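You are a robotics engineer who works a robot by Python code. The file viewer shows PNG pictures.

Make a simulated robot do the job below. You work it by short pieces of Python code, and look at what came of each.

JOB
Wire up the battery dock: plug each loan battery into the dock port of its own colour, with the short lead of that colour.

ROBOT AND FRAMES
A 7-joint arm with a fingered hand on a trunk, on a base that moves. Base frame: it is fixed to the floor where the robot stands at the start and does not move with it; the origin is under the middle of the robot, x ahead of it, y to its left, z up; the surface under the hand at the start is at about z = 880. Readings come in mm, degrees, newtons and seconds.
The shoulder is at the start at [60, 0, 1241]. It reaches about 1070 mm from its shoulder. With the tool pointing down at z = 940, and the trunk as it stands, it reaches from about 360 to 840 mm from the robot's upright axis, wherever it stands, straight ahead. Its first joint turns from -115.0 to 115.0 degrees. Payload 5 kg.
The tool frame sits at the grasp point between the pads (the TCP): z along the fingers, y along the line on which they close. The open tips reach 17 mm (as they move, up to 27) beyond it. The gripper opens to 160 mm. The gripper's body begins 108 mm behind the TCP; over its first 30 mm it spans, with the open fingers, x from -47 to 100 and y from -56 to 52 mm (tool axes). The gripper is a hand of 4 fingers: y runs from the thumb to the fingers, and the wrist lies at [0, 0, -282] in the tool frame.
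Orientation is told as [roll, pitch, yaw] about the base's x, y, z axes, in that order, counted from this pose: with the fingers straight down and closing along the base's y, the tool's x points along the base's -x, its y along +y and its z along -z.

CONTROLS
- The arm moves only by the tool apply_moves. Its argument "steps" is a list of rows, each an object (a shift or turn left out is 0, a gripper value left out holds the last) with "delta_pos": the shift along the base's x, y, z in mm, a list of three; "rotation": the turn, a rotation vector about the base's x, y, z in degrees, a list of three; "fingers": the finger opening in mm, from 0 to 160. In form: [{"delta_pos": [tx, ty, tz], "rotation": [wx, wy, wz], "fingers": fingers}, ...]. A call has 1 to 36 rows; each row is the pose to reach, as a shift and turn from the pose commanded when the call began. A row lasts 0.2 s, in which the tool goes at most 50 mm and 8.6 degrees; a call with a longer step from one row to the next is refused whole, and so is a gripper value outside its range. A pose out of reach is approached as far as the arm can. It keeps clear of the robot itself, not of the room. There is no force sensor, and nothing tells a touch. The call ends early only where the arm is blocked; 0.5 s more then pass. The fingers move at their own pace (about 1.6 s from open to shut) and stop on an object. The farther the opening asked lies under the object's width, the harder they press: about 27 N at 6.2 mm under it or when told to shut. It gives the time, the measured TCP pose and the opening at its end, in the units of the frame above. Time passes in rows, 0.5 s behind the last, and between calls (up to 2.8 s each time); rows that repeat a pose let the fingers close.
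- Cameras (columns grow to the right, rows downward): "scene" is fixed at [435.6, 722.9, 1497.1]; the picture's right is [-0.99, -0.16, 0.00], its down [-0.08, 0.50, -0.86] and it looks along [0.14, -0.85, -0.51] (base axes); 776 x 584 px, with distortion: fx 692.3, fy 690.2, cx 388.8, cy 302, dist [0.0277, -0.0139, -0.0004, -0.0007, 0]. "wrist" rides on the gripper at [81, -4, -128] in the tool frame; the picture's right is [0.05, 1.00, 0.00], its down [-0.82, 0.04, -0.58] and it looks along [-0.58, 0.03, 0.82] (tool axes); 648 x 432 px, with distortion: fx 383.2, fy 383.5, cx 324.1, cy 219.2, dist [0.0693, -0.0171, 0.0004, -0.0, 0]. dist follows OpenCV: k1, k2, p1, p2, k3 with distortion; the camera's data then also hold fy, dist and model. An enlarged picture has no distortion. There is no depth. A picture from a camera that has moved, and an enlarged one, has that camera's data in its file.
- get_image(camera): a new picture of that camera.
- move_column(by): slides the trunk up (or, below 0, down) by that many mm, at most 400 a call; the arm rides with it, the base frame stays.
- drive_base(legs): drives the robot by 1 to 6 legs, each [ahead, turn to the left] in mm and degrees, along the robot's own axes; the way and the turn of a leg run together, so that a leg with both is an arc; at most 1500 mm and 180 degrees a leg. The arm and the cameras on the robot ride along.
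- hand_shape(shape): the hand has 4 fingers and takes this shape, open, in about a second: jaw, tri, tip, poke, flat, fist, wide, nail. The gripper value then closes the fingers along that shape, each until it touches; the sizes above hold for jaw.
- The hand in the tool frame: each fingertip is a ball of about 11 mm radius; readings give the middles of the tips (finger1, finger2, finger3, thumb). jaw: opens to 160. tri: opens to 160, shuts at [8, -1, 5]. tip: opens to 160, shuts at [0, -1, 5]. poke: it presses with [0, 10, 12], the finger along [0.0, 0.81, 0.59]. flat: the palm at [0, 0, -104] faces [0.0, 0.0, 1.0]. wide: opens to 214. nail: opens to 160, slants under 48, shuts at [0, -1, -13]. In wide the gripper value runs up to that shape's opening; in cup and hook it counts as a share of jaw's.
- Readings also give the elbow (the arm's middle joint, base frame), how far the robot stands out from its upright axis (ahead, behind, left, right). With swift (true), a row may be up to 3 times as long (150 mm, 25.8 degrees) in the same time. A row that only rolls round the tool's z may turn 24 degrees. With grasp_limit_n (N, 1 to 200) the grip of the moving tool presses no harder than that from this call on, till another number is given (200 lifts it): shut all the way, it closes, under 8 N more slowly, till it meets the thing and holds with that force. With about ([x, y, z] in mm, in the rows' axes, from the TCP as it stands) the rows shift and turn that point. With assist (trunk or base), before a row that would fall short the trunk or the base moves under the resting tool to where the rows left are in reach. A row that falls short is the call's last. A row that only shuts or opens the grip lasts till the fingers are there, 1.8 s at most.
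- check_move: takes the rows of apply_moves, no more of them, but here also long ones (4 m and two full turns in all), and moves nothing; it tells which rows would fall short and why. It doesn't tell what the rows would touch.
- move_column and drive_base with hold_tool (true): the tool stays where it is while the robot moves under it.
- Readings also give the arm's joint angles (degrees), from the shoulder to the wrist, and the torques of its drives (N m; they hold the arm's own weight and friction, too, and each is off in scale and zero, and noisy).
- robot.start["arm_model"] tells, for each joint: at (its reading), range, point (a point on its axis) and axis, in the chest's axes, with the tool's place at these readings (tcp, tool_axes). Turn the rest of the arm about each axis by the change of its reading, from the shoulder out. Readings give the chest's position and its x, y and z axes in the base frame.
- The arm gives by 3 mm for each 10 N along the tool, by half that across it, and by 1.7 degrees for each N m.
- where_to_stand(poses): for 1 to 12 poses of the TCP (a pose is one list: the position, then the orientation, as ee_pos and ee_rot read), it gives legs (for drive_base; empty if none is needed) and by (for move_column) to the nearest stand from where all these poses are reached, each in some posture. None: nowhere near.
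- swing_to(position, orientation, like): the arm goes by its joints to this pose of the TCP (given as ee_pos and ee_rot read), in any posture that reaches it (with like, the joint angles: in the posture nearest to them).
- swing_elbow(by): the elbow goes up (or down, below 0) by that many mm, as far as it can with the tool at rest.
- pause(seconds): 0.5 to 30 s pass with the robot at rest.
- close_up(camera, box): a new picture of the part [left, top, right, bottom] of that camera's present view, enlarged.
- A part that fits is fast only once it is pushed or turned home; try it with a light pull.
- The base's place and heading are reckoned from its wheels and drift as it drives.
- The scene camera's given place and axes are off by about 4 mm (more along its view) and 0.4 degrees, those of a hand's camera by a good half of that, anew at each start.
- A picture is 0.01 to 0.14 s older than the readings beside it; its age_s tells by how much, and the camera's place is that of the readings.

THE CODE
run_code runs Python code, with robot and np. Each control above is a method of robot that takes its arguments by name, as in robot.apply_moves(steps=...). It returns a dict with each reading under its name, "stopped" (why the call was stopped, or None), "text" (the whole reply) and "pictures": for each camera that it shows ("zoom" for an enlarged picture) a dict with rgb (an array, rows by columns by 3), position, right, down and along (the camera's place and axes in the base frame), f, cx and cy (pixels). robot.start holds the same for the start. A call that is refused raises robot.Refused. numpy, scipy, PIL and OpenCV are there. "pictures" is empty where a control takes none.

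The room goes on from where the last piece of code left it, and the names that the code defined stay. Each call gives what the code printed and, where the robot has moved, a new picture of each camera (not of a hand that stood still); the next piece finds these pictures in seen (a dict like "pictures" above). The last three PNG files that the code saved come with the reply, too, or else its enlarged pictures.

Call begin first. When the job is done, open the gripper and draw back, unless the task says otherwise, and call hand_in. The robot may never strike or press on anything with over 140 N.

Request:
begin()

```text
The code runs in /workdir/runs/start0.
clock: 0.0
ee_pos: [422.3, -124.5, 1207.9]
ee_rot: [0.0, 0.1, 0.0]
finger_gap: 160.0
shape: jaw
fingertips: [[29.7, 89.9, 7.0], [0.5, 90.4, 8.1], [-29.4, 89.6, 6.3], [0.9, -91.7, 4.4]]
joint angles: [-2.3, -4.2, -20.3, 120.5, -22.6, 74.8, -128.1]
joint torques: [0.55, -10.5, 0.27, -11.21, 0.18, 0.14, 0.02]
elbow: [68.7, -16.8, 1630.2]
trunk travel left (down, up): [-850.0, 140.0]
robot x, y, heading: [-0.5, -2.2, 0.0]
stands out: [488.0, 302.0, 345.0, 345.0]
chest position: [0.7, 0.9, 1241.1]
chest axes: [[1.0, 0.0, 0.0], [0.0, 1.0, 0.0], [0.0, 0.0, 1.0]]
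at 0 s; pictures: scene, wrist
```

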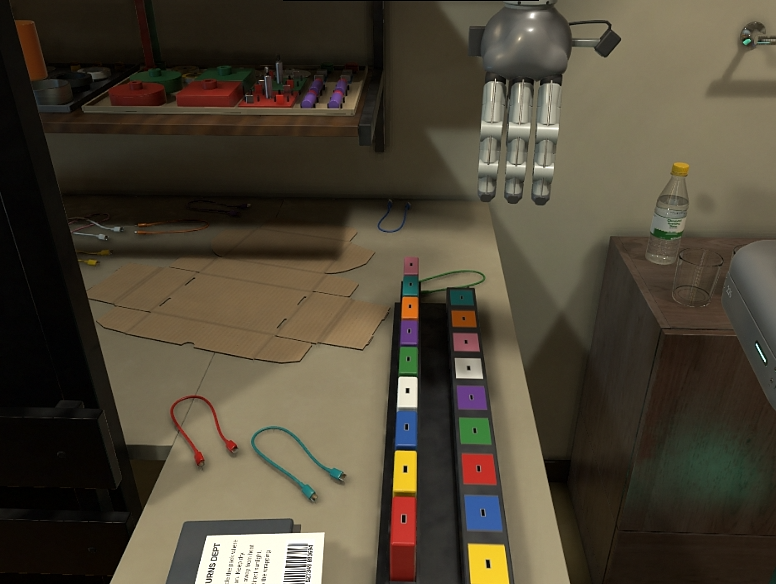

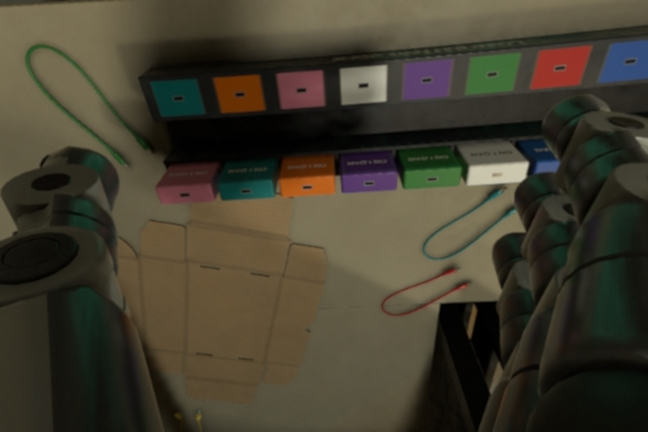

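```python
print(robot.start.keys())
for k,v in robot.start.items():
    if k not in ('pictures','text'): print(k, v)
for c,p in robot.start['pictures'].items():
    print(c, {k:v for k,v in p.items() if k!='rgb'})
r=robot.close_up(camera='scene', box=[340,230,560,430])
r=robot.close_up(camera='scene', box=[340,400,560,584])
r=robot.close_up(camera='scene', box=[150,380,370,584])
```

```text
dict_keys(['stopped', 'text', 'clock', 'ee_pos', 'ee_rot', 'finger_gap', 'shape', 'fingertips', 'joint angles', 'joint torques', 'elbow', 'trunk travel left (down, up)', 'robot x, y, heading', 'stands out', 'chest position', 'chest axes', 'pictures', 'arm_model'])
stopped None
clock 0.0
ee_pos [422.3, -124.5, 1207.9]
ee_rot [0.0, 0.1, 0.0]
finger_gap 160.0
shape jaw
fingertips [[29.7, 89.9, 7.0], [0.5, 90.4, 8.1], [-29.4, 89.6, 6.3], [0.9, -91.7, 4.4]]
joint angles [-2.3, -4.2, -20.3, 120.5, -22.6, 74.8, -128.1]
joint torques [0.55, -10.5, 0.27, -11.21, 0.18, 0.14, 0.02]
elbow [68.7, -16.8, 1630.2]
trunk travel left (down, up) [-850.0, 140.0]
robot x, y, heading [-0.5, -2.2, 0.0]
stands out [488.0, 302.0, 345.0, 345.0]
chest position [0.7, 0.9, 1241.1]
chest axes [[1.0, 0.0, 0.0], [0.0, 1.0, 0.0], [0.0, 0.0, 1.0]]
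arm_model {'at': [-2.33, -4.17, -20.34, 120.48, -22.56, 74.75, -128.12], 'range': [[-112.0, 112.0], [-18.0, 155.0], [-147.0, 147.0], [2.0, 147.0], [-164.0, 164.0], [-164.0, 164.0], [-172.0, 172.0]], 'point': [[60.0, 0.0, -99.9], [60.0, 0.0, 0.1], [51.5, -0.4, 115.8], [69.3, -13.4, 388.6], [193.4, -53.1, 367.7], [421.7, -123.9, 248.2], [421.7, -124.0, 178.2]], 'axis': [[0.0, 0.0, -1.0], [-0.0406, 0.9992, 0.0], [-0.0727, -0.003, 0.9973], [0.3083, 0.9509, 0.0253], [0.8543, -0.2651, -0.447], [0.5349, 0.6808, -0.5004], [0.0002, -0.0005, -1.0]], 'slides': [False, False, False, False, False, False, False], 'tcp': [421.8, -124.1, -33.5], 'tool_axes': [[-1.0, 0.0004, -0.0002], [0.0004, 1.0, -0.0005], [0.0002, -0.0005, -1.0]]}
scene {'position': array([ 435.6,  722.9, 1497.1]), 'right': array([-0.987, -0.161,  0.   ]), 'down': array([-0.0819,  0.5024, -0.8608]), 'along': array([ 0.1386, -0.8495, -0.509 ]), 'f': 692.3, 'cx': 388.8, 'cy': 302.0, 'fy': 690.2, 'dist': array([ 0.0277, -0.0139, -0.0004, -0.0007,  0.    ]), 'model': 'radial', 'age_s': 0.035}
wrist {'position': array([ 340.9, -129.7, 1335.7]), 'right': array([-5.020e-02,  9.988e-01, -7.000e-04]), 'down': array([0.8156, 0.0414, 0.5771]), 'along': array([ 0.5764,  0.0284, -0.8167]), 'f': 383.2, 'cx': 324.1, 'cy': 219.2, 'fy': 383.5, 'dist': array([ 0.0693, -0.0171,  0.0004, -0.    ,  0.    ]), 'model': 'radial', 'age_s': 0.033}
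at 0 s; pictures: 002_zoom.png, 003_zoom.png, 004_zoom.png
```

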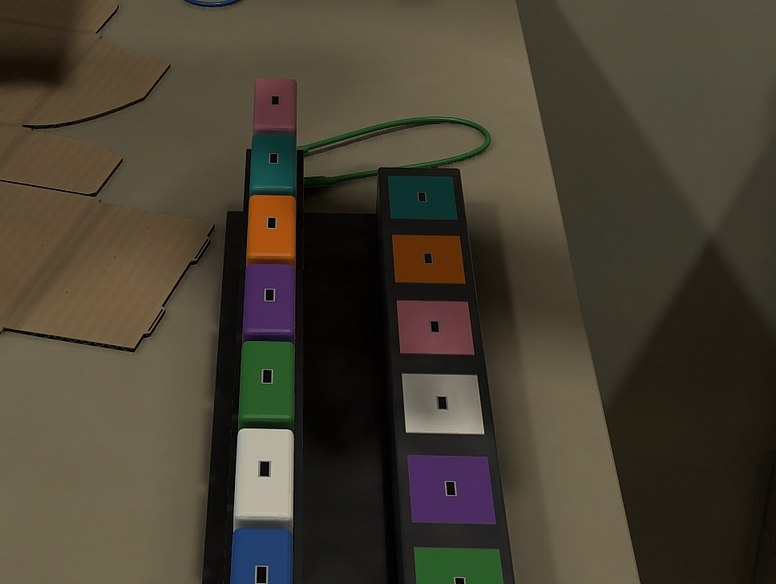

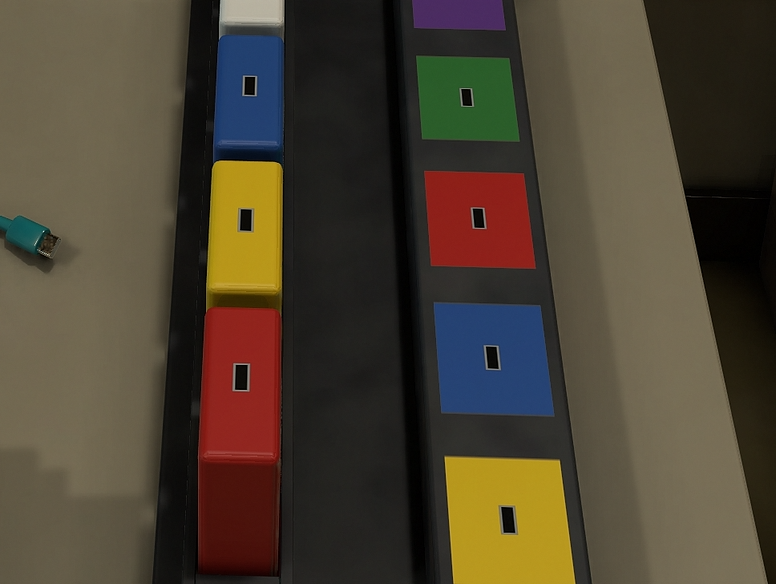

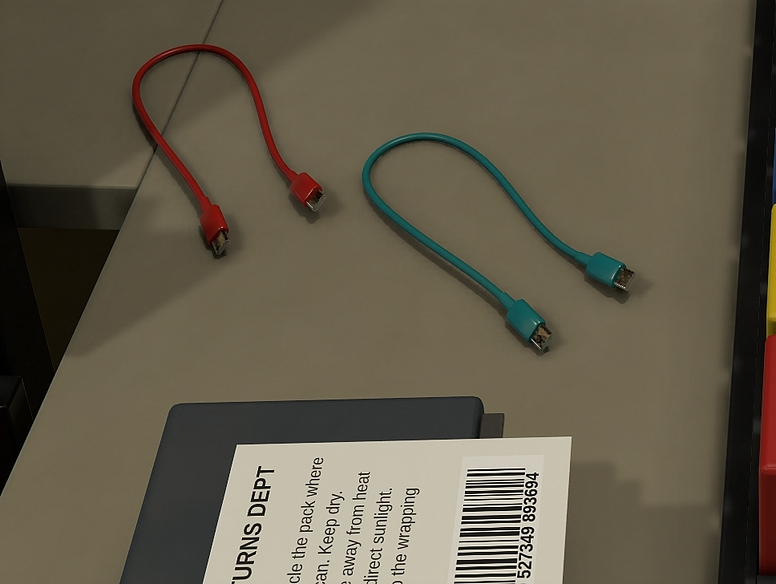

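```python
r=robot.close_up(camera='scene', box=[50,160,290,300])
r=robot.close_up(camera='scene', box=[330,170,510,305])
r=robot.close_up(camera='wrist', box=[140,40,400,220])
```

```text
at 0 s; pictures: 005_zoom.png, 006_zoom.png, 007_zoom.png
```

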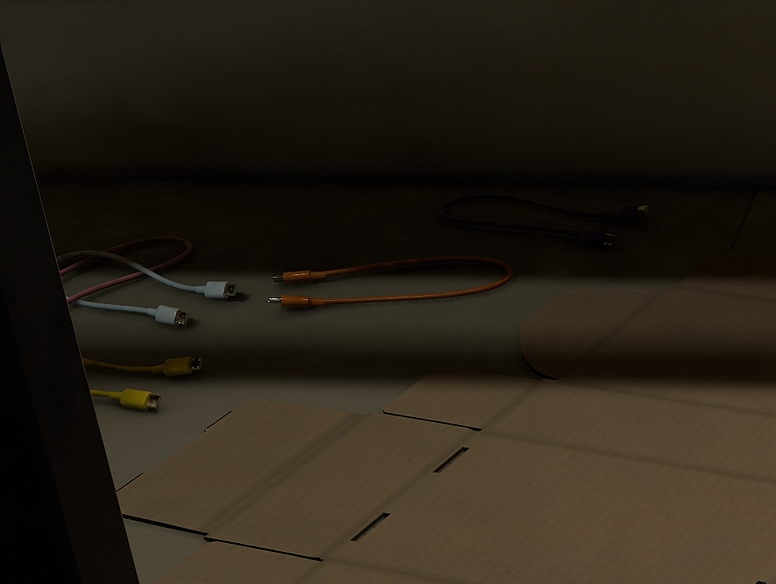

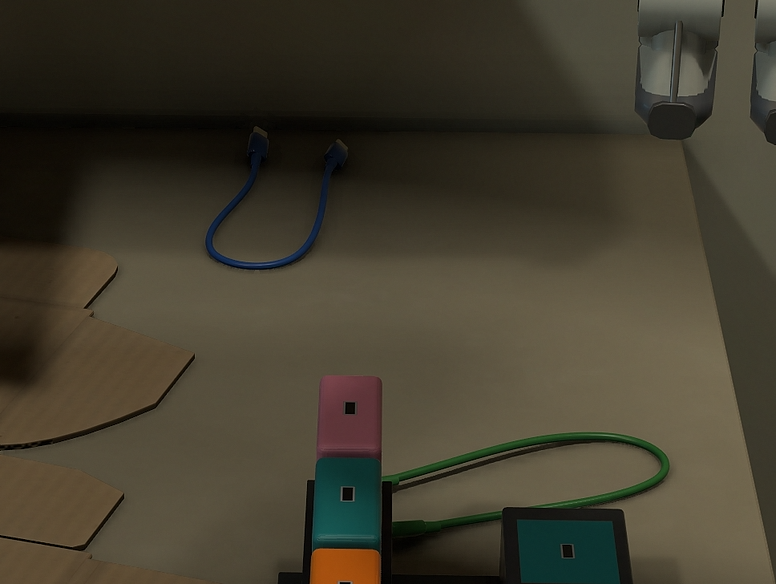

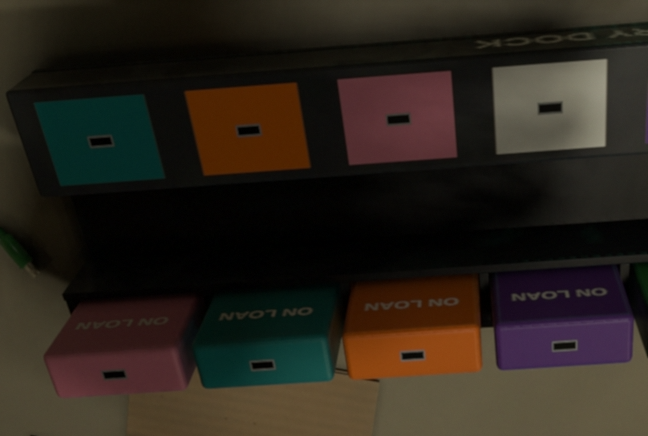

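```python
import time, cv2
from PIL import Image
from scipy.spatial.transform import Rotation as Rot
np.set_printoptions(precision=1, suppress=True, linewidth=150)
def ray(p, u, v):
    fx=p['f']; fy=p.get('fy',fx) or fx
    d=p.get('dist',None)
    if d is not None and np.any(np.array(d)!=0):
        K=np.array([[fx,0,p['cx']],[0,fy,p['cy']],[0,0,1.]])
        x,y=cv2.undistortPoints(np.array([[[u,v]]],float),K,np.array(d,float))[0,0]
    else:
        x=(u-p['cx'])/fx; y=(v-p['cy'])/fy
    r=x*np.array(p['right'])+y*np.array(p['down'])+np.array(p['along'])
    return np.array(p['position'],float), r/np.linalg.norm(r)
def onz(p,u,v,z):
    o,r=ray(p,u,v); return o+r*(z-o[2])/r[2]
def proj(p,X):
    X=np.array(X,float)-np.array(p['position'])
    M=np.array([p['right'],p['down'],p['along']]).T
    c=np.linalg.solve(M,X); x=c[0]/c[2]; y=c[1]/c[2]
    d=p.get('dist',None)
    if d is not None:
        k1,k2,p1,p2,k3=d; r2=x*x+y*y; s=1+k1*r2+k2*r2**2+k3*r2**3
        x,y=x*s+2*p1*x*y+p2*(r2+2*x*x), y*s+p1*(r2+2*y*y)+2*p2*x*y
    return np.array([p['cx']+p['f']*x, p['cy']+(p.get('fy',p['f']) or p['f'])*y])
def tri(obs):
    A=np.zeros((3,3)); b=np.zeros(3); rs=[]
    for p,u,v in obs:
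        o,r=ray(p,u,v); M=np.eye(3)-np.outer(r,r); A+=M; b+=M@o; rs.append((o,M))
    X=np.linalg.solve(A,b)
    return X, [round(float(np.linalg.norm(M@(X-o))),2) for o,M in rs]
S0=robot.start['pictures']['scene']; W0=robot.start['pictures']['wrist']
print('dock teal',tri([(S0,461,297),(W0,178,98)]))
print('dock white',tri([(S0,468,368),(W0,364,85)]))
print('dock red',tri([(S0,478,468),(W0,562,67)]))
print('bat pink',tri([(S0,411,265),(W0,185,195)]))
print('bat white',tri([(S0,407,390),(W0,497,174)]))
print('teal plug',tri([(S0,336,474),(W0,495,193)]))
print('red plug',tri([(S0,233,446),(W0,448,271)]))
for n,(u,v) in dict(blue1=(391,203),blue2=(407,205),bluec=(388,231),purple=(245,207),orange=(141,226),white=(117,229),yellow=(105,252),pink=(105,216),tablecorner=(489,200),tblnear=(568,583),tl=(112,583),tl2=(177,446),wall=(200,197), green=(485,277)).items():
    print(n,onz(S0,u,v,880))
```

```text
dock teal (array([ 480.2, -278.9,  919.6]), [3.14, 3.14])
dock white (array([456. , -81.2, 918.3]), [3.05, 3.05])
dock red (array([431.4, 116.7, 918.9]), [2.43, 2.43])
bat pink (array([ 563.5, -267.4,  979.7]), [3.71, 3.71])
bat white (array([523.7,  59.4, 978.5]), [2.47, 2.47])
teal plug (array([602.3, 116.4, 882.8]), [2.45, 2.45])
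red plug (array([745.9,  86.9, 882.7]), [3.8, 3.8])
blue1 [ 671.1 -752.6  880. ]
blue2 [ 633.  -746.7  880. ]
bluec [ 653.  -599.4  880. ]
purple [ 995.2 -674.8  880. ]
orange [1178.7 -537.9  880. ]
white [1221.3 -515.1  880. ]
yellow [1190.7 -409.2  880. ]
pink [1280.8 -574.8  880. ]
tablecorner [ 448.5 -807.1  880. ]
tblnear [328.4 228.4 880. ]
tl [793.4 303.3 880. ]
tl2 [814.4  98.6 880. ]
wall [1119.3 -715.   880. ]
green [ 441.4 -426.5  880. ]
at 0 s; pictures: none, as the robot has not moved
```

```python
R0=np.diag([-1.,1,-1])
def Rof(rpy): return Rot.from_euler('xyz',rpy,degrees=True).as_matrix()@R0
def rpyof(R): return Rot.from_matrix(R@R0.T).as_euler('xyz',degrees=True)
def rv(v): return Rot.from_rotvec(np.radians(np.array(v,float))).as_matrix()
def rvof(R): return np.degrees(Rot.from_matrix(R).as_rotvec())
def unit(v): v=np.array(v,float); return v/np.linalg.norm(v)
class ST: pass
st=ST(); st.last=robot.start; st.p=np.array(robot.start['ee_pos']); st.R=Rof(robot.start['ee_rot'])
def upd(r,sync=False):
    st.last=r
    if sync: st.p=np.array(r['ee_pos']); st.R=Rof(r['ee_rot'])
    return r
def meas(): return np.array(st.last['ee_pos']), Rof(st.last['ee_rot'])
def show(r=None):
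    r=r or st.last
    print('t',r['clock'],'pos',r['ee_pos'],'rot',r['ee_rot'],'gap',r['finger_gap'],'stop',r['stopped'])
    print('  q',r['joint angles'],'elbow',r['elbow'],'base',r['robot x, y, heading'],'chest',r['chest position'],'out',r['stands out'])
def plan(p,R,v=40,w=8,p0=None,Rs=None):
    p0=st.p if p0 is None else p0; Rs=st.R if Rs is None else Rs
    d=np.array(p,float)-p0; a=rvof(R@Rs.T)
    n=int(max(1,np.ceil(np.linalg.norm(d)/v-1e-6),np.ceil(np.linalg.norm(a)/w-1e-6)))
    return [(p0+d*i/n, rv(a*i/n)@Rs) for i in range(1,n+1)]
def rows_of(poses,fingers=None):
    rows=[]
    for p,R in poses:
        row={'delta_pos':[float(x) for x in (p-st.p)],'rotation':[float(x) for x in rvof(R@st.R.T)]}
        if fingers is not None: row['fingers']=float(fingers)
        rows.append(row)
    return rows
def run(poses,fingers=None,**kw):
    for i in range(0,len(poses),36):
        ch=poses[i:i+36]
        r=robot.apply_moves(steps=rows_of(ch,fingers),**kw); upd(r)
        st.p,st.R=np.array(ch[-1][0],float),ch[-1][1]
        pm,Rm=meas()
        e=np.linalg.norm(pm-st.p); ea=np.linalg.norm(rvof(Rm@st.R.T))
        if r['stopped'] or e>8 or ea>5:
            print('!! stopped',r['stopped'],'err',e,ea); print(r['text'])
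            upd(r,True); raise RuntimeError('move fell short')
    return r
def go(p=None,R=None,v=40,w=8,fingers=None,**kw):
    p=st.p if p is None else np.array(p,float); R=st.R if R is None else R
    return run(plan(p,R,v,w),fingers,**kw)
def chk(p,R):
    r=robot.check_move(steps=rows_of([(np.array(p,float),R)])); return r['text']
def pic(cam='wrist'):
    r=robot.get_image(camera=cam); return r['pictures'][cam]
def save(name,img,gain=1.0,gamma=1.0):
    a=np.clip((img/255.)**gamma*gain,0,1)*255
    Image.fromarray(a.astype(np.uint8)).save(name)
r=upd(robot.hand_shape(shape='nail')); print(r['text'])
r=go(R=Rof([0,-35,0]),p=[450,-124,1300],fingers=30); print(r['text'])
```

```text
clock: 0.9
ee_pos: [422.3, -124.5, 1207.9]
ee_rot: [0.0, 0.1, 0.0]
finger_gap: 160.0
shape: nail
fingertips: [[30.0, 117.3, -9.6], [0.5, 90.4, 8.1], [-30.1, 118.2, -9.3], [0.2, -92.6, 4.1]]
joint angles: [-2.3, -4.2, -20.3, 120.5, -22.5, 74.8, -128.1]
joint torques: [0.47, -10.3, 0.28, -11.13, 0.13, 0.12, 0.06]
elbow: [68.7, -16.8, 1630.2]
trunk travel left (down, up): [-850.0, 140.0]
robot x, y, heading: [-0.5, -2.2, 0.0]
stands out: [488.0, 302.0, 345.0, 345.0]
chest position: [0.7, 0.9, 1241.1]
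chest axes: [[1.0, 0.0, 0.0], [0.0, 1.0, 0.0], [0.0, 0.0, 1.0]]
!! stopped None err 36.81697977835774 13.601132987188253
clock: 2.8
ee_pos: [439.3, -122.6, 1264.8]
ee_rot: [0.1, -21.4, -0.2]
finger_gap: 53.0
shape: nail
fingertips: [[30.1, 125.4, -15.6], [-0.4, 28.7, -10.7], [-29.6, 124.3, -14.7], [-0.2, -49.3, 3.6]]
joint angles: [22.2, -17.8, -1.7, 127.3, -5.8, 59.9, -134.8]
joint torques: [-0.01, -6.83, -0.41, -12.14, 0.53, -0.31, 0.07]
elbow: [-17.5, 29.4, 1619.0]
out of reach, approached as far as the arm can: row 4 (row 4: joint 2 at its end (1 is at the shoulder); short by 18.0 mm and 7.0 degrees)
joints allow a turn about the tool's z of: [310.0, -40.0]
trunk travel left (down, up): [-850.0, 140.0]
robot x, y, heading: [-0.5, -2.2, 0.0]
stands out: [478.0, 302.0, 345.0, 345.0]
chest position: [0.7, 1.0, 1240.8]
chest axes: [[1.0, 0.0, 0.0], [0.0, 1.0, -0.0001], [0.0, 0.0001, 1.0]]
Traceback (most recent call last):
  File "code4", line 53, in <module>
    r=go(R=Rof([0,-35,0]),p=[450,-124,1300],fingers=30); print(r['text'])
  File "code4", line 44, in go
    return run(plan(p,R,v,w),fingers,**kw)
  File "code4", line 40, in run
    upd(r,True); raise RuntimeError('move fell short')
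                 ^^^^^^^^^^^^^^^^^^^^^^^^^^^^^^^^^^^^^
RuntimeError: move fell short
at 3 s; pictures: scene, wrist
```

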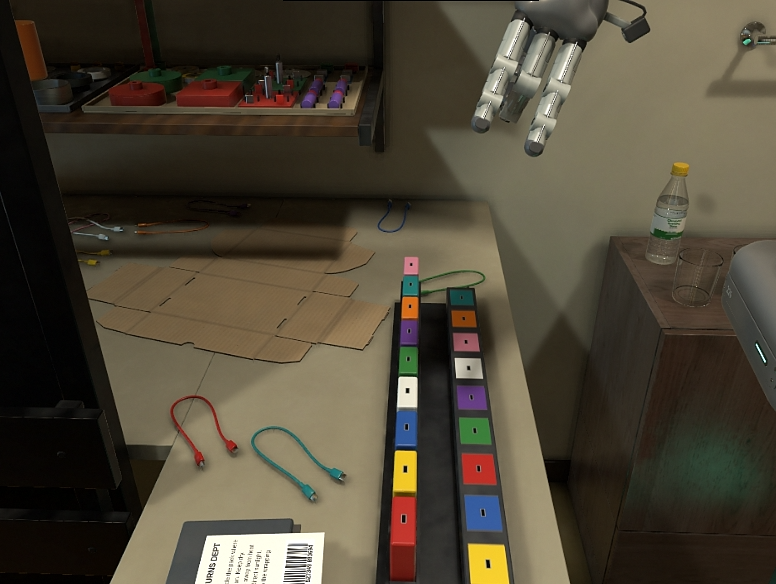

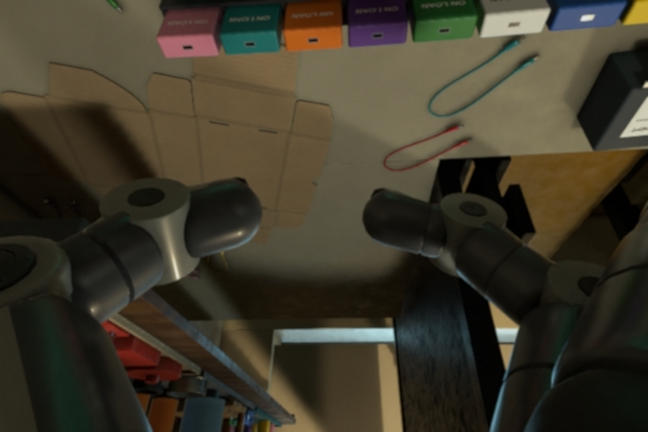

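```python
AM=robot.start['arm_model']
qa=np.array(AM['at']); QR=np.array(AM['range']); AP=np.array(AM['point']); AX=np.array([unit(a) for a in AM['axis']])
def fk(q,full=False):
    R=np.eye(3); t=np.zeros(3); pts=[]; axs=[]
    for i in range(7):
        pts.append(R@AP[i]+t); axs.append(R@AX[i])
        Ri=rv(AX[i]*(q[i]-qa[i]))
        t=R@(AP[i]-Ri@AP[i])+t; R=R@Ri
    p=R@np.array(AM['tcp'])+t; Rt=R@np.array(AM['tool_axes']).T
    return (p,Rt,np.array(pts),np.array(axs)) if full else (p,Rt)
p,R,pts,axs=fk(st.last['joint angles'],True); print(p+st.last['chest position'],rpyof(R)); print(pts)
p,R,pts,axs=fk([0]*7,True); print(p,R,pts,axs,sep='\n')
print(chk([650,-100,1300],Rof([0,-35,0])))
r=go(p=[560,-110,1280],fingers=160); r=go(p=[650,-100,1300],R=Rof([0,-35,0])); show()
w=pic(); save('a.png',w['rgb'][::-1,::-1],gamma=0.6)
```

```text
[ 439.9 -123.8 1265.1] [  0.1 -21.4  -0.3]
[[  60.     0.   -99.9]
 [  60.     0.     0.1]
 [  27.1   13.4  110.5]
 [ -15.2   29.4  380.5]
 [ 105.5  -23.8  375.7]
 [ 336.2 -124.8  286.5]
 [ 361.8 -124.9  221.3]]
[  59.8   -0.1 1061.8]
[[-0. -1. -0.]
 [ 1. -0. -0.]
 [ 0. -0.  1.]]
[[ 60.    0.  -99.9]
 [ 60.    0.    0.1]
 [ 59.9  -0.1 116.1]
 [ 99.4  -0.  386.9]
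 [ 59.8  -0.1 512.8]
 [ 59.8  -0.  780.1]
 [ 59.8  -0.1 850.1]]
[[ 0.   0.  -1. ]
 [ 0.   1.   0. ]
 [-0.  -0.   1. ]
 [ 0.   1.   0. ]
 [-0.  -0.   1. ]
 [-0.   0.9  0.5]
 [-0.  -0.   1. ]]
every row is in reach
fingertips at the last pose, as now bent (base frame): [[617.0, 24.0, 1293.0], [643.0, -75.0, 1308.0], [666.0, 24.0, 1328.0], [642.0, -132.0, 1311.0]]
t 5.7 pos [651.1, -102.1, 1299.6] rot [-0.1, -34.7, 0.0] gap 160.0 stop None
  q [17.4, 2.9, 4.2, 106.7, 1.1, 43.1, -122.2] elbow [119.2, -15.5, 1626.6] base [-0.5, -2.2, 0.0] chest [0.9, 0.8, 1240.8] out [685.0, 302.0, 345.0, 345.0]
at 6 s; pictures: scene, wrist, a.png
```

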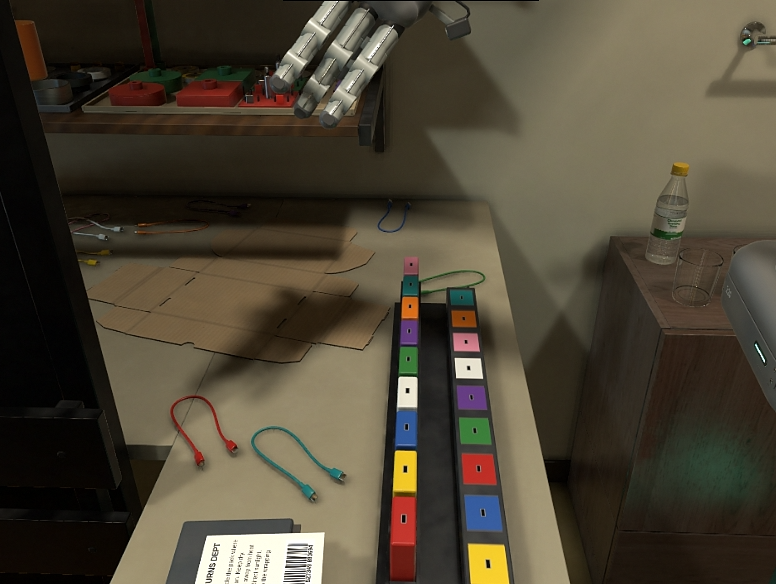

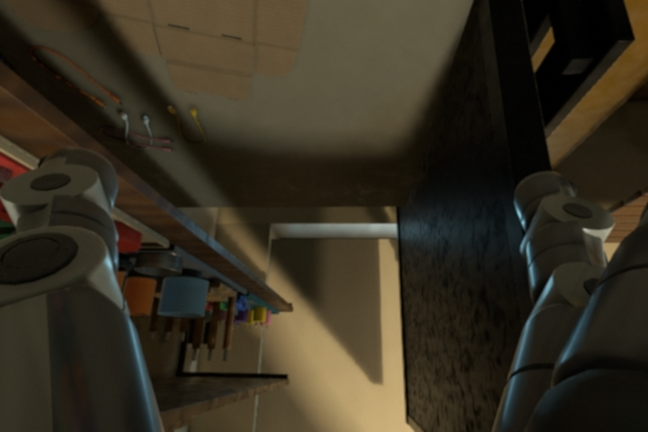

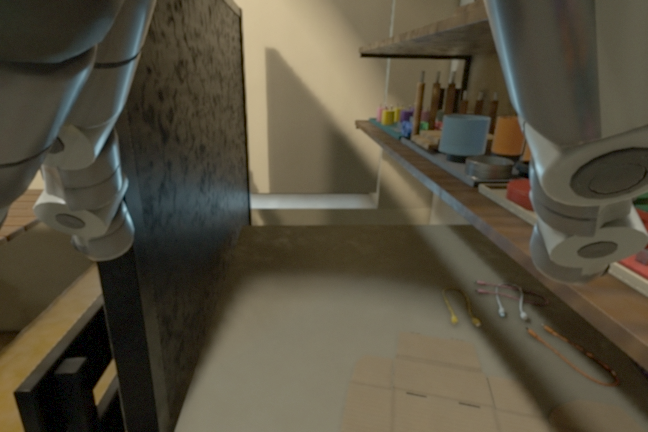

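```python
SV={}
def polar(r,a,z): return np.array([60+r*np.cos(np.radians(a)),r*np.sin(np.radians(a)),z])
go(p=polar(560,0,1350),R=Rof([0,-30,0]))
for a in [35,70,105]:
    go(p=polar(560,a,1350),R=Rof([0,-30,a])); show()
    SV[a]=pic(); save(f's{a}.png',SV[a]['rgb'][::-1,::-1],gamma=0.6)
```

```text
t 9.0 pos [520.6, 320.4, 1344.9] rot [-0.2, -29.8, 35.3] gap 160.0 stop None
  q [-7.8, -1.9, 26.3, 103.1, -13.7, 57.0, -106.7] elbow [81.4, 20.0, 1629.0] base [-0.5, -2.2, 0.0] chest [0.6, 0.8, 1240.8] out [598.0, 302.0, 451.0, 345.0]
t 11.3 pos [253.0, 524.6, 1346.2] rot [0.0, -30.0, 70.1] gap 160.0 stop None
  q [-20.8, -3.1, 47.1, 103.6, -11.1, 56.8, -108.6] elbow [57.6, 32.1, 1629.2] base [-0.5, -2.2, 0.0] chest [0.9, 1.1, 1241.2] out [361.0, 302.0, 601.0, 345.0]
t 15.1 pos [-84.6, 538.3, 1346.8] rot [-0.5, -30.0, 105.2] gap 160.0 stop None
  q [-73.3, -2.8, 30.9, 103.4, -13.6, 57.4, -106.6] elbow [42.0, 19.7, 1627.5] base [-0.5, -2.2, 0.0] chest [0.7, 1.0, 1240.6] out [302.0, 302.0, 583.0, 345.0]
at 15 s; pictures: scene, wrist, s35.png, s70.png, s105.png
```

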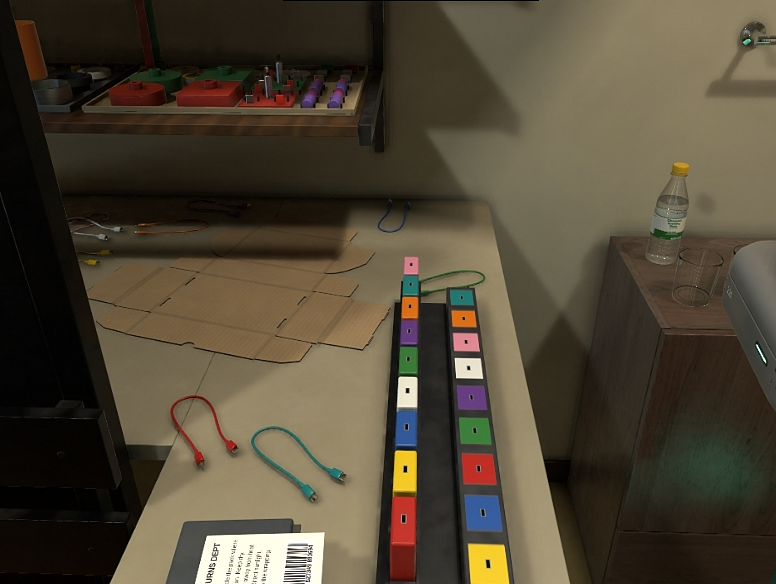

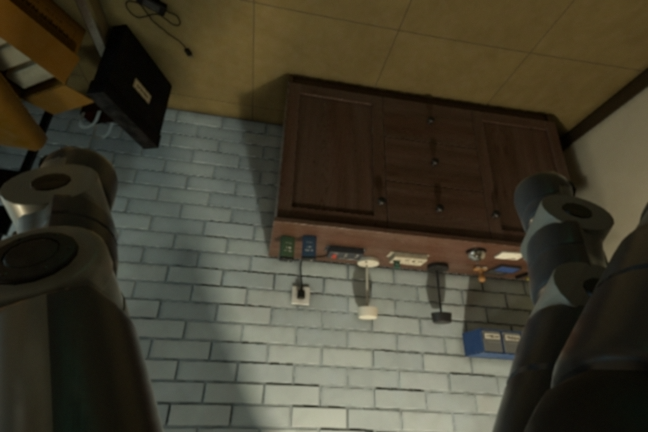

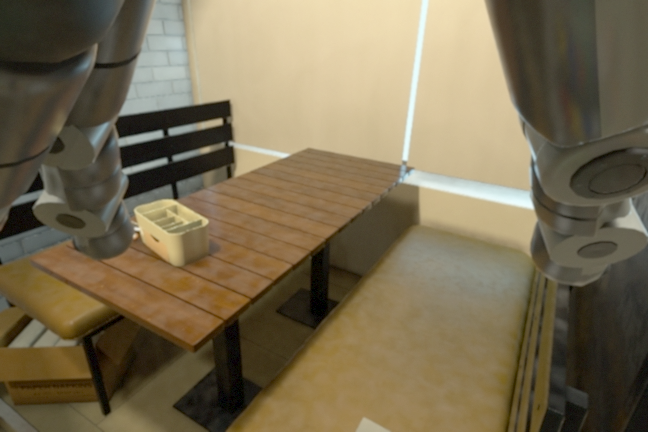

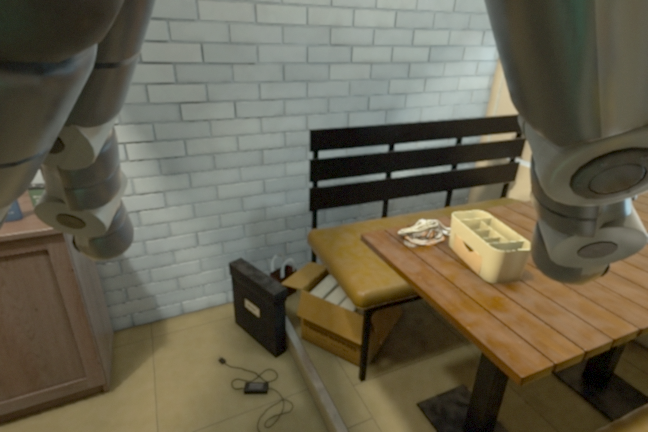

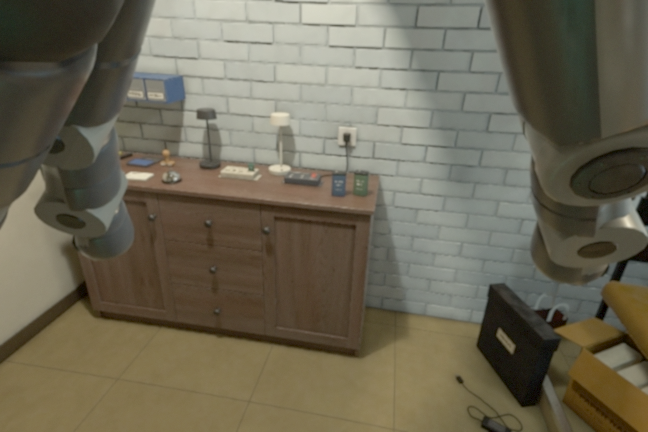

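```python
go(p=polar(500,70,1350),R=Rof([0,10,70])); SV['d70']=pic(); save('a.png',SV['d70']['rgb'][::-1,::-1],gamma=0.6)
go(p=polar(480,35,1300),R=Rof([0,10,35])); SV['d35']=pic(); save('b.png',SV['d35']['rgb'][::-1,::-1],gamma=0.6)
go(p=polar(450,0,1300),R=Rof([0,10,0]))
go(p=polar(450,-35,1300),R=Rof([0,10,-35])); SV['d-35']=pic(); save('c.png',SV['d-35']['rgb'][::-1,::-1],gamma=0.6); show()
```

```text
t 23.5 pos [429.8, -258.7, 1298.8] rot [0.0, 10.0, -34.7] gap 160.0 stop None
  q [4.3, 12.3, -36.3, 91.1, -28.2, 107.9, -131.1] elbow [172.8, -32.2, 1611.7] base [-0.5, -2.2, 0.0] chest [0.6, 1.0, 1241.6] out [545.0, 302.0, 345.0, 356.0]
at 23 s; pictures: scene, wrist, a.png, b.png, c.png
```

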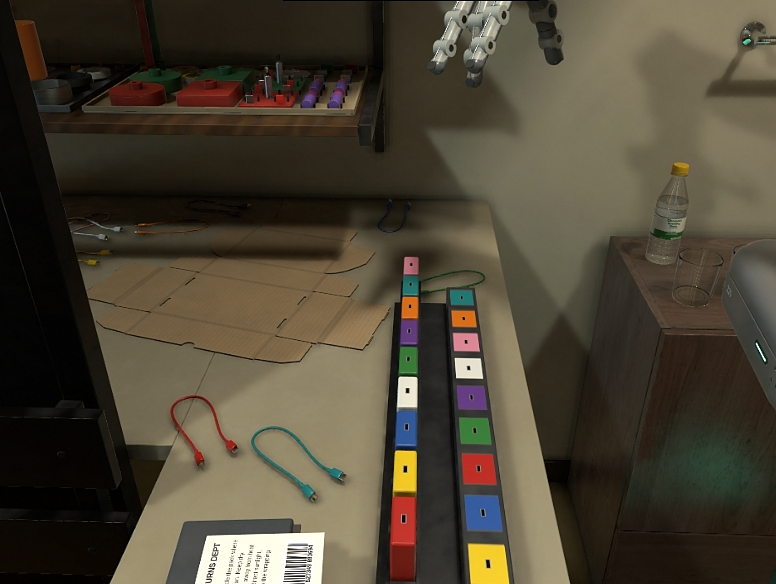

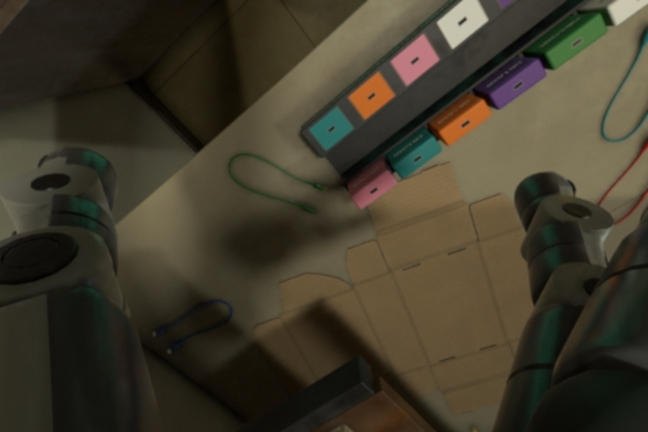

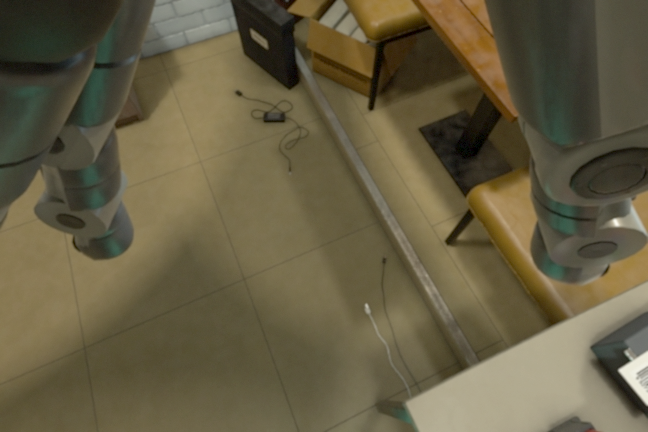

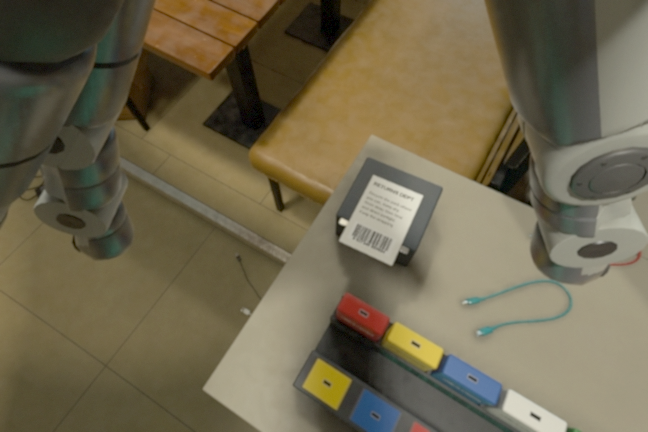

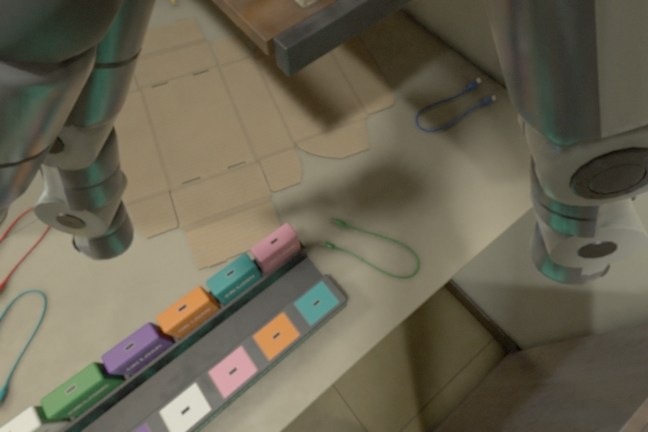

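```python
r=robot.close_up(camera='scene', box=[170,500,330,584])
go(p=[480,-100,1280],R=Rof([0,0,-90]))
go(p=[480,-100,1280],R=Rof([0,0,-175])); show()
SV['back']=pic(); save('a.png',SV['back']['rgb'],gamma=0.6)
go(p=[420,-250,1280],R=Rof([0,0,-140])); show()
SV['back2']=pic(); save('b.png',SV['back2']['rgb'],gamma=0.6)
```

```text
t 28.0 pos [480.7, -100.6, 1278.5] rot [0.2, -0.1, -174.9] gap 160.0 stop None
  q [-13.5, 0.6, -27.2, 105.2, -25.9, 88.6, 45.2] elbow [102.5, -7.5, 1628.2] base [-0.5, -2.2, 0.0] chest [0.8, 1.1, 1241.6] out [587.0, 302.0, 345.0, 345.0]
t 29.7 pos [419.3, -249.0, 1276.3] rot [0.1, -0.1, -139.7] gap 160.0 stop None
  q [-1.6, 1.5, -37.0, 104.5, -25.1, 88.5, -11.8] elbow [102.4, -22.2, 1624.8] base [-0.5, -2.2, 0.0] chest [0.7, 0.9, 1241.6] out [540.0, 302.0, 345.0, 382.0]
at 30 s; pictures: scene, wrist, a.png, b.png
```

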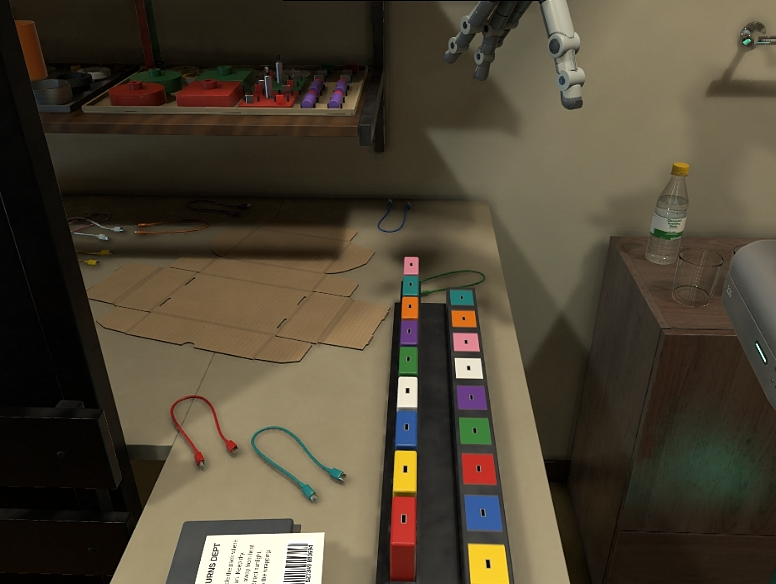

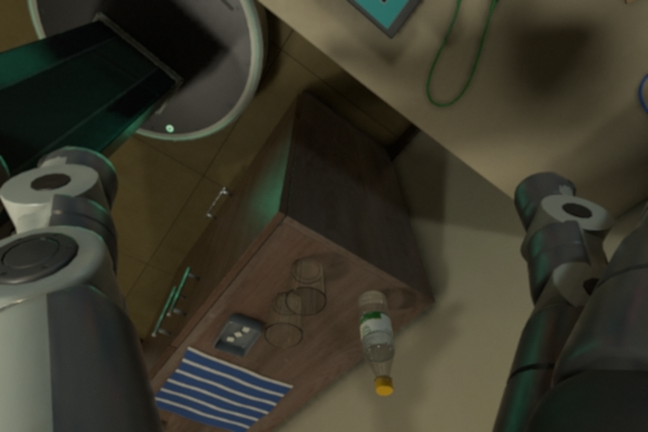

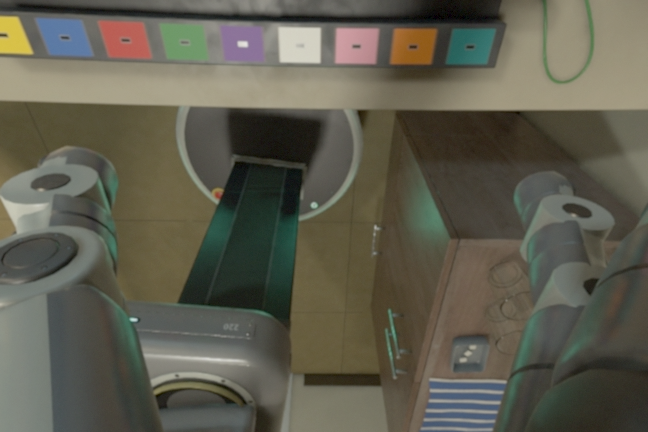

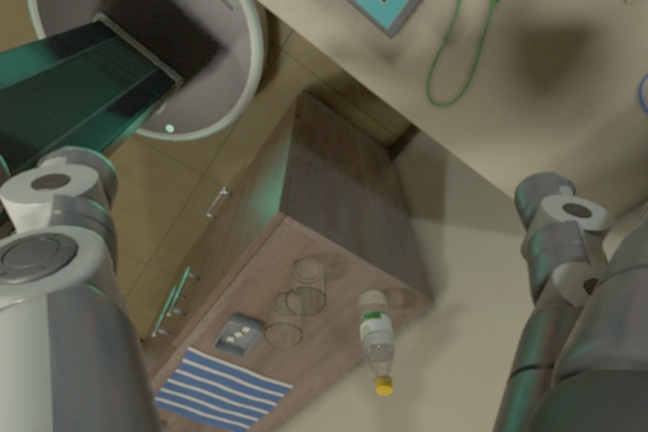

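```python
B1=SV['back'];B2=SV['back2']
print('cab top front corner',tri([(B1,455,238),(B2,284,214),(S0,661,329)]))
print('cab top back corner',tri([(B2,435,299),(S0,611,237)]))
print('cab floor corner',onz(B1,398,112,0),onz(B2,303,90,0))
print('green led',tri([(B1,314,205),(B2,170,128)]))
for z in (250,300):
  print(z,[onz(B1,u,v,z) for u,v in [(177,125),(362,140),(300,220),(210,198)]],[onz(B2,u,v,z) for u,v in [(262,30),(240,110),(180,139),(40,10)]])
print('col corner',tri([(B1,304,166),(B2,181,81)]),tri([(B1,232,157),(B2,99,15)]))
print('table edge',onz(B1,0,101,880),onz(B1,640,109,880), onz(SV['d35'],647-204,431-389,880), onz(SV['d35'],647-371,431-136,880))
print('chest',onz(B1,288,345,1300),onz(B1,130,303,1300), onz(B1,270,312,1300))
go(p=[480,-100,1280],R=Rof([0,0,-90])); go(p=[480,0,1280],R=Rof([0,0,0]))
go(p=polar(480,45,1280),R=Rof([0,0,0]));go(p=polar(500,90,1280),R=Rof([0,0,0])); show()
print(chk([0,550,950],Rof([0,-20,-45])))
```

```text
cab top front corner (array([ 116.5, -423.5,  796.5]), [4.23, 2.71, 5.36])
cab top back corner (array([ 162.8, -835. ,  789.7]), [7.24, 7.24])
cab floor corner [  93.5 -439.1    0. ] [ 114.2 -429.8    0. ]
green led (array([-198. , -164.3,  248.4]), [1.01, 1.01])
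250 [array([ 38.2, 295.6, 250. ]), array([  71.7, -285.7,  250. ]), array([-271.1, -120.6,  250. ]), array([-219.6,  204.3,  250. ])] [array([ 221.5, -203. ,  250. ]), array([   1.4, -288. ,  250. ]), array([-207. , -206.3,  250. ]), array([-141.2,  233.9,  250. ])]
300 [array([ 60.7, 279. , 300. ]), array([  92.8, -277.2,  300. ]), array([-235.2, -119.2,  300. ]), array([-185.9,  191.7,  300. ])] [array([ 232.6, -202.6,  300. ]), array([  22.1, -284. ,  300. ]), array([-177.3, -205.7,  300. ]), array([-114.3,  215.3,  300. ])]
col corner (array([ -63.1, -112.1,  216.8]), [1.28, 1.28]) (array([-64.1, 133.4, 215.7]), [1.53, 1.53])
table edge [320.9 311.5 880. ] [ 430.1 -542.9  880. ] [315.8 367.8 880. ] [780.7 425.7 880. ]
chest [ 415.4  -94.  1300. ] [ 434.3  -30.1 1300. ] [ 435.7  -84.8 1300. ]
t 39.1 pos [60.9, 501.3, 1280.4] rot [-0.2, 0.1, -0.2] gap 160.0 stop None
  q [-70.2, 11.7, 23.2, 92.4, -32.2, 92.1, -23.3] elbow [83.9, 109.7, 1613.5] base [-0.5, -2.2, 0.0] chest [1.0, 0.9, 1241.3] out [302.0, 302.0, 642.0, 345.0]
every row is in reach
fingertips at the last pose, as now bent (base frame): [[65.0, 661.0, 952.0], [65.0, 611.0, 942.0], [105.0, 621.0, 973.0], [-64.0, 482.0, 945.0]]
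at 39 s; pictures: scene, wrist
```

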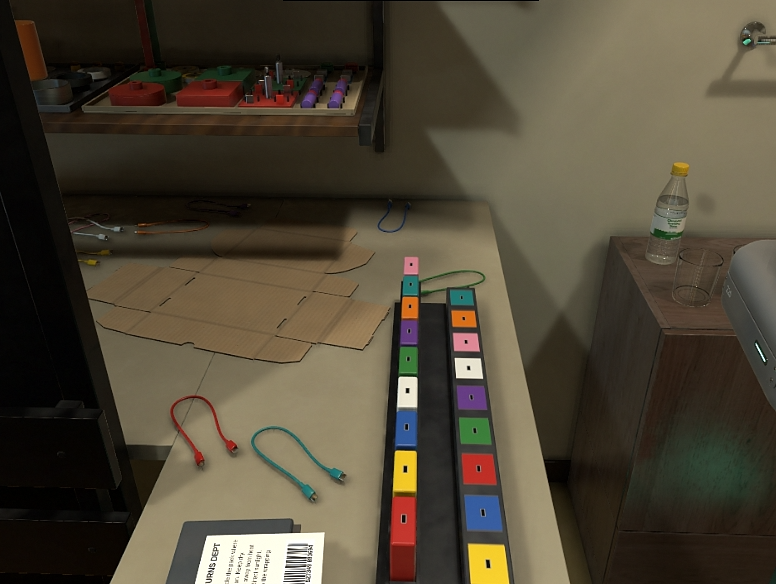

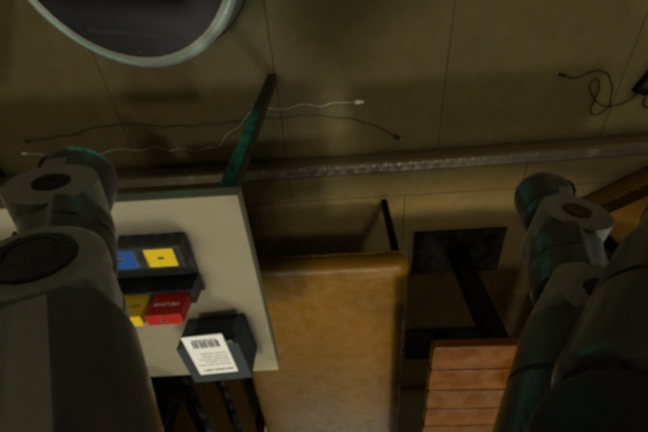

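```python
SV['left']=seen['wrist']
go(p=[0,560,950],R=Rof([0,-20,-40])); show()
SV['under']=pic(); save('a.png',SV['under']['rgb'][::-1,::-1],gamma=0.5)
print(chk([20,560,750],Rof([0,-20,-40])))
```

```text
t 41.4 pos [1.0, 559.0, 947.2] rot [-0.2, -20.3, -39.9] gap 160.0 stop None
  q [-95.5, 51.3, 10.0, 82.7, -43.4, 76.7, 43.7] elbow [20.6, 322.4, 1454.8] base [-0.5, -2.2, 0.0] chest [0.7, 0.9, 1241.0] out [302.0, 302.0, 694.0, 345.0]
every row is in reach
fingertips at the last pose, as now bent (base frame): [[75.0, 676.0, 752.0], [80.0, 626.0, 742.0], [118.0, 640.0, 773.0], [-38.0, 487.0, 745.0]]
at 41 s; pictures: scene, wrist, a.png
```

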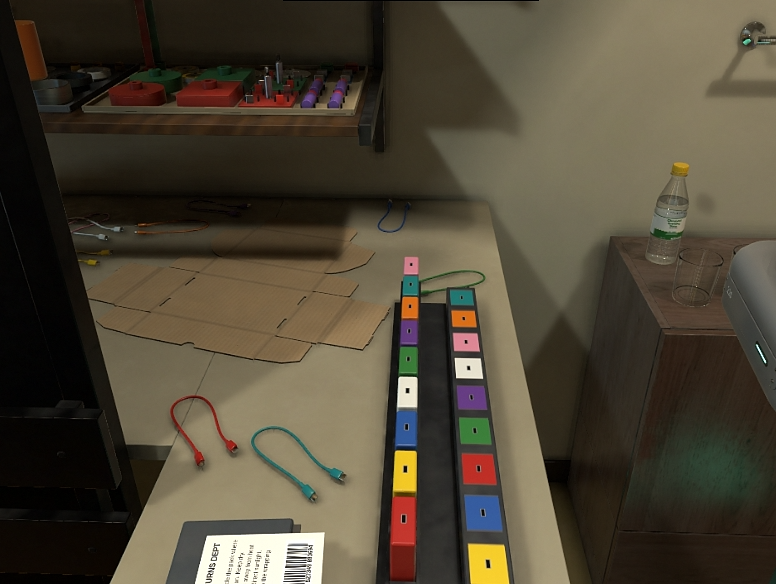

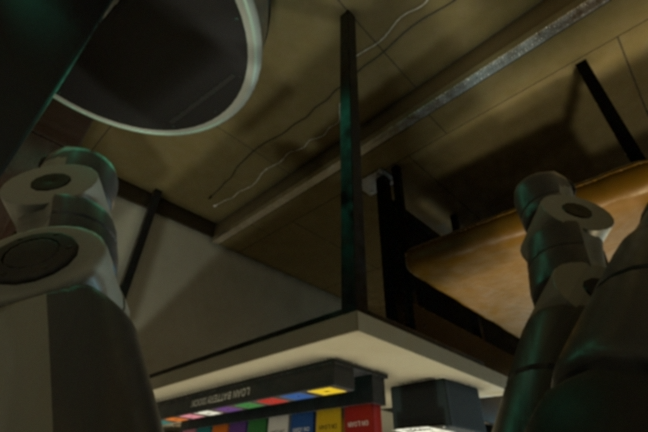

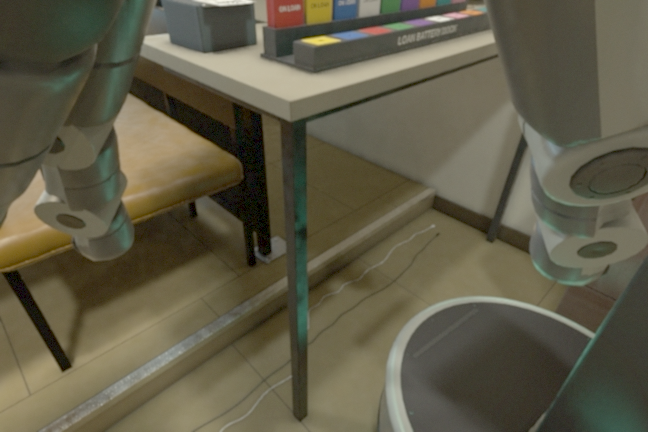

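```python
U=SV['under'];L=SV['left']
def fl(p,u,v,z): return onz(p,647-u,431-v,z)
print('black',[fl(U,u,v,0) for u,v in [(437,234),(400,275),(340,312),(280,368),(200,425)]])
print('white',[fl(U,u,v,0) for u,v in [(433,227),(380,263),(330,297),(280,383),(225,425)]])
print('black L',[onz(L,u,v,0) for u,v in [(25,141),(130,124),(230,120),(300,113),(398,137)]])
print('white L',[onz(L,u,v,0) for u,v in [(24,154),(130,151),(220,143),(290,106),(360,102)]])
print('step',[fl(U,u,v,0) for u,v in [(434,207),(320,283),(130,415)]])
print('leg',fl(U,300,418,0),fl(U,490,241,0), onz(L,272,75,0))
print('table corner',tri([(U,647-291,431-102),(L,241,193)]), fl(U,291,102,880), fl(U,291,122,850))
go(p=polar(500,90,1280),R=Rof([0,0,0])); go(p=polar(480,45,1280),R=Rof([0,0,0])); go(p=[560,60,1200],R=Rof([0,0,0])); show()
```

```text
black [array([ 666. , -605.7,    0. ]), array([ 580.7, -280.5,    0. ]), array([575.6,  23.8,   0. ]), array([517.5, 302.4,   0. ]), array([504.1, 552.6,   0. ])]
white [array([ 710.4, -632.5,    0. ]), array([ 675.4, -265.5,    0. ]), array([650.1,   9.6,   0. ]), array([477.4, 327.2,   0. ]), array([465.1, 501.5,   0. ])]
black L [array([ 672.9, -622.6,    0. ]), array([ 577.3, -213.7,    0. ]), array([537.6, 162.2,   0. ]), array([495.3, 426.4,   0. ]), array([571.1, 808.8,   0. ])]
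white L [array([ 729., -648.,    0.]), array([ 689.7, -241.2,   -0. ]), array([633.6, 114.1,   0. ]), array([470.9, 389. ,   0. ]), array([442.6, 646.7,   0. ])]
step [array([ 815.3, -766.8,    0. ]), array([727.3,  -3. ,   0. ]), array([639.5, 686.8,   0. ])]
leg [362.4 335.9   0. ] [ 501.5 -753.     0. ] [364.6 326.    0. ]
table corner (array([309. , 376.3, 879.2]), [1.74, 1.74]) [305.3 376.6 880. ] [314.6 371.5 850. ]
t 48.4 pos [564.6, 57.9, 1197.6] rot [0.2, 0.2, 0.1] gap 160.0 stop None
  q [-19.8, 14.7, -15.6, 100.1, -17.5, 77.9, -109.3] elbow [191.5, 37.1, 1607.2] base [-0.5, -2.2, 0.0] chest [0.6, 1.2, 1241.0] out [623.0, 302.0, 345.0, 345.0]
at 48 s; pictures: scene, wrist
```

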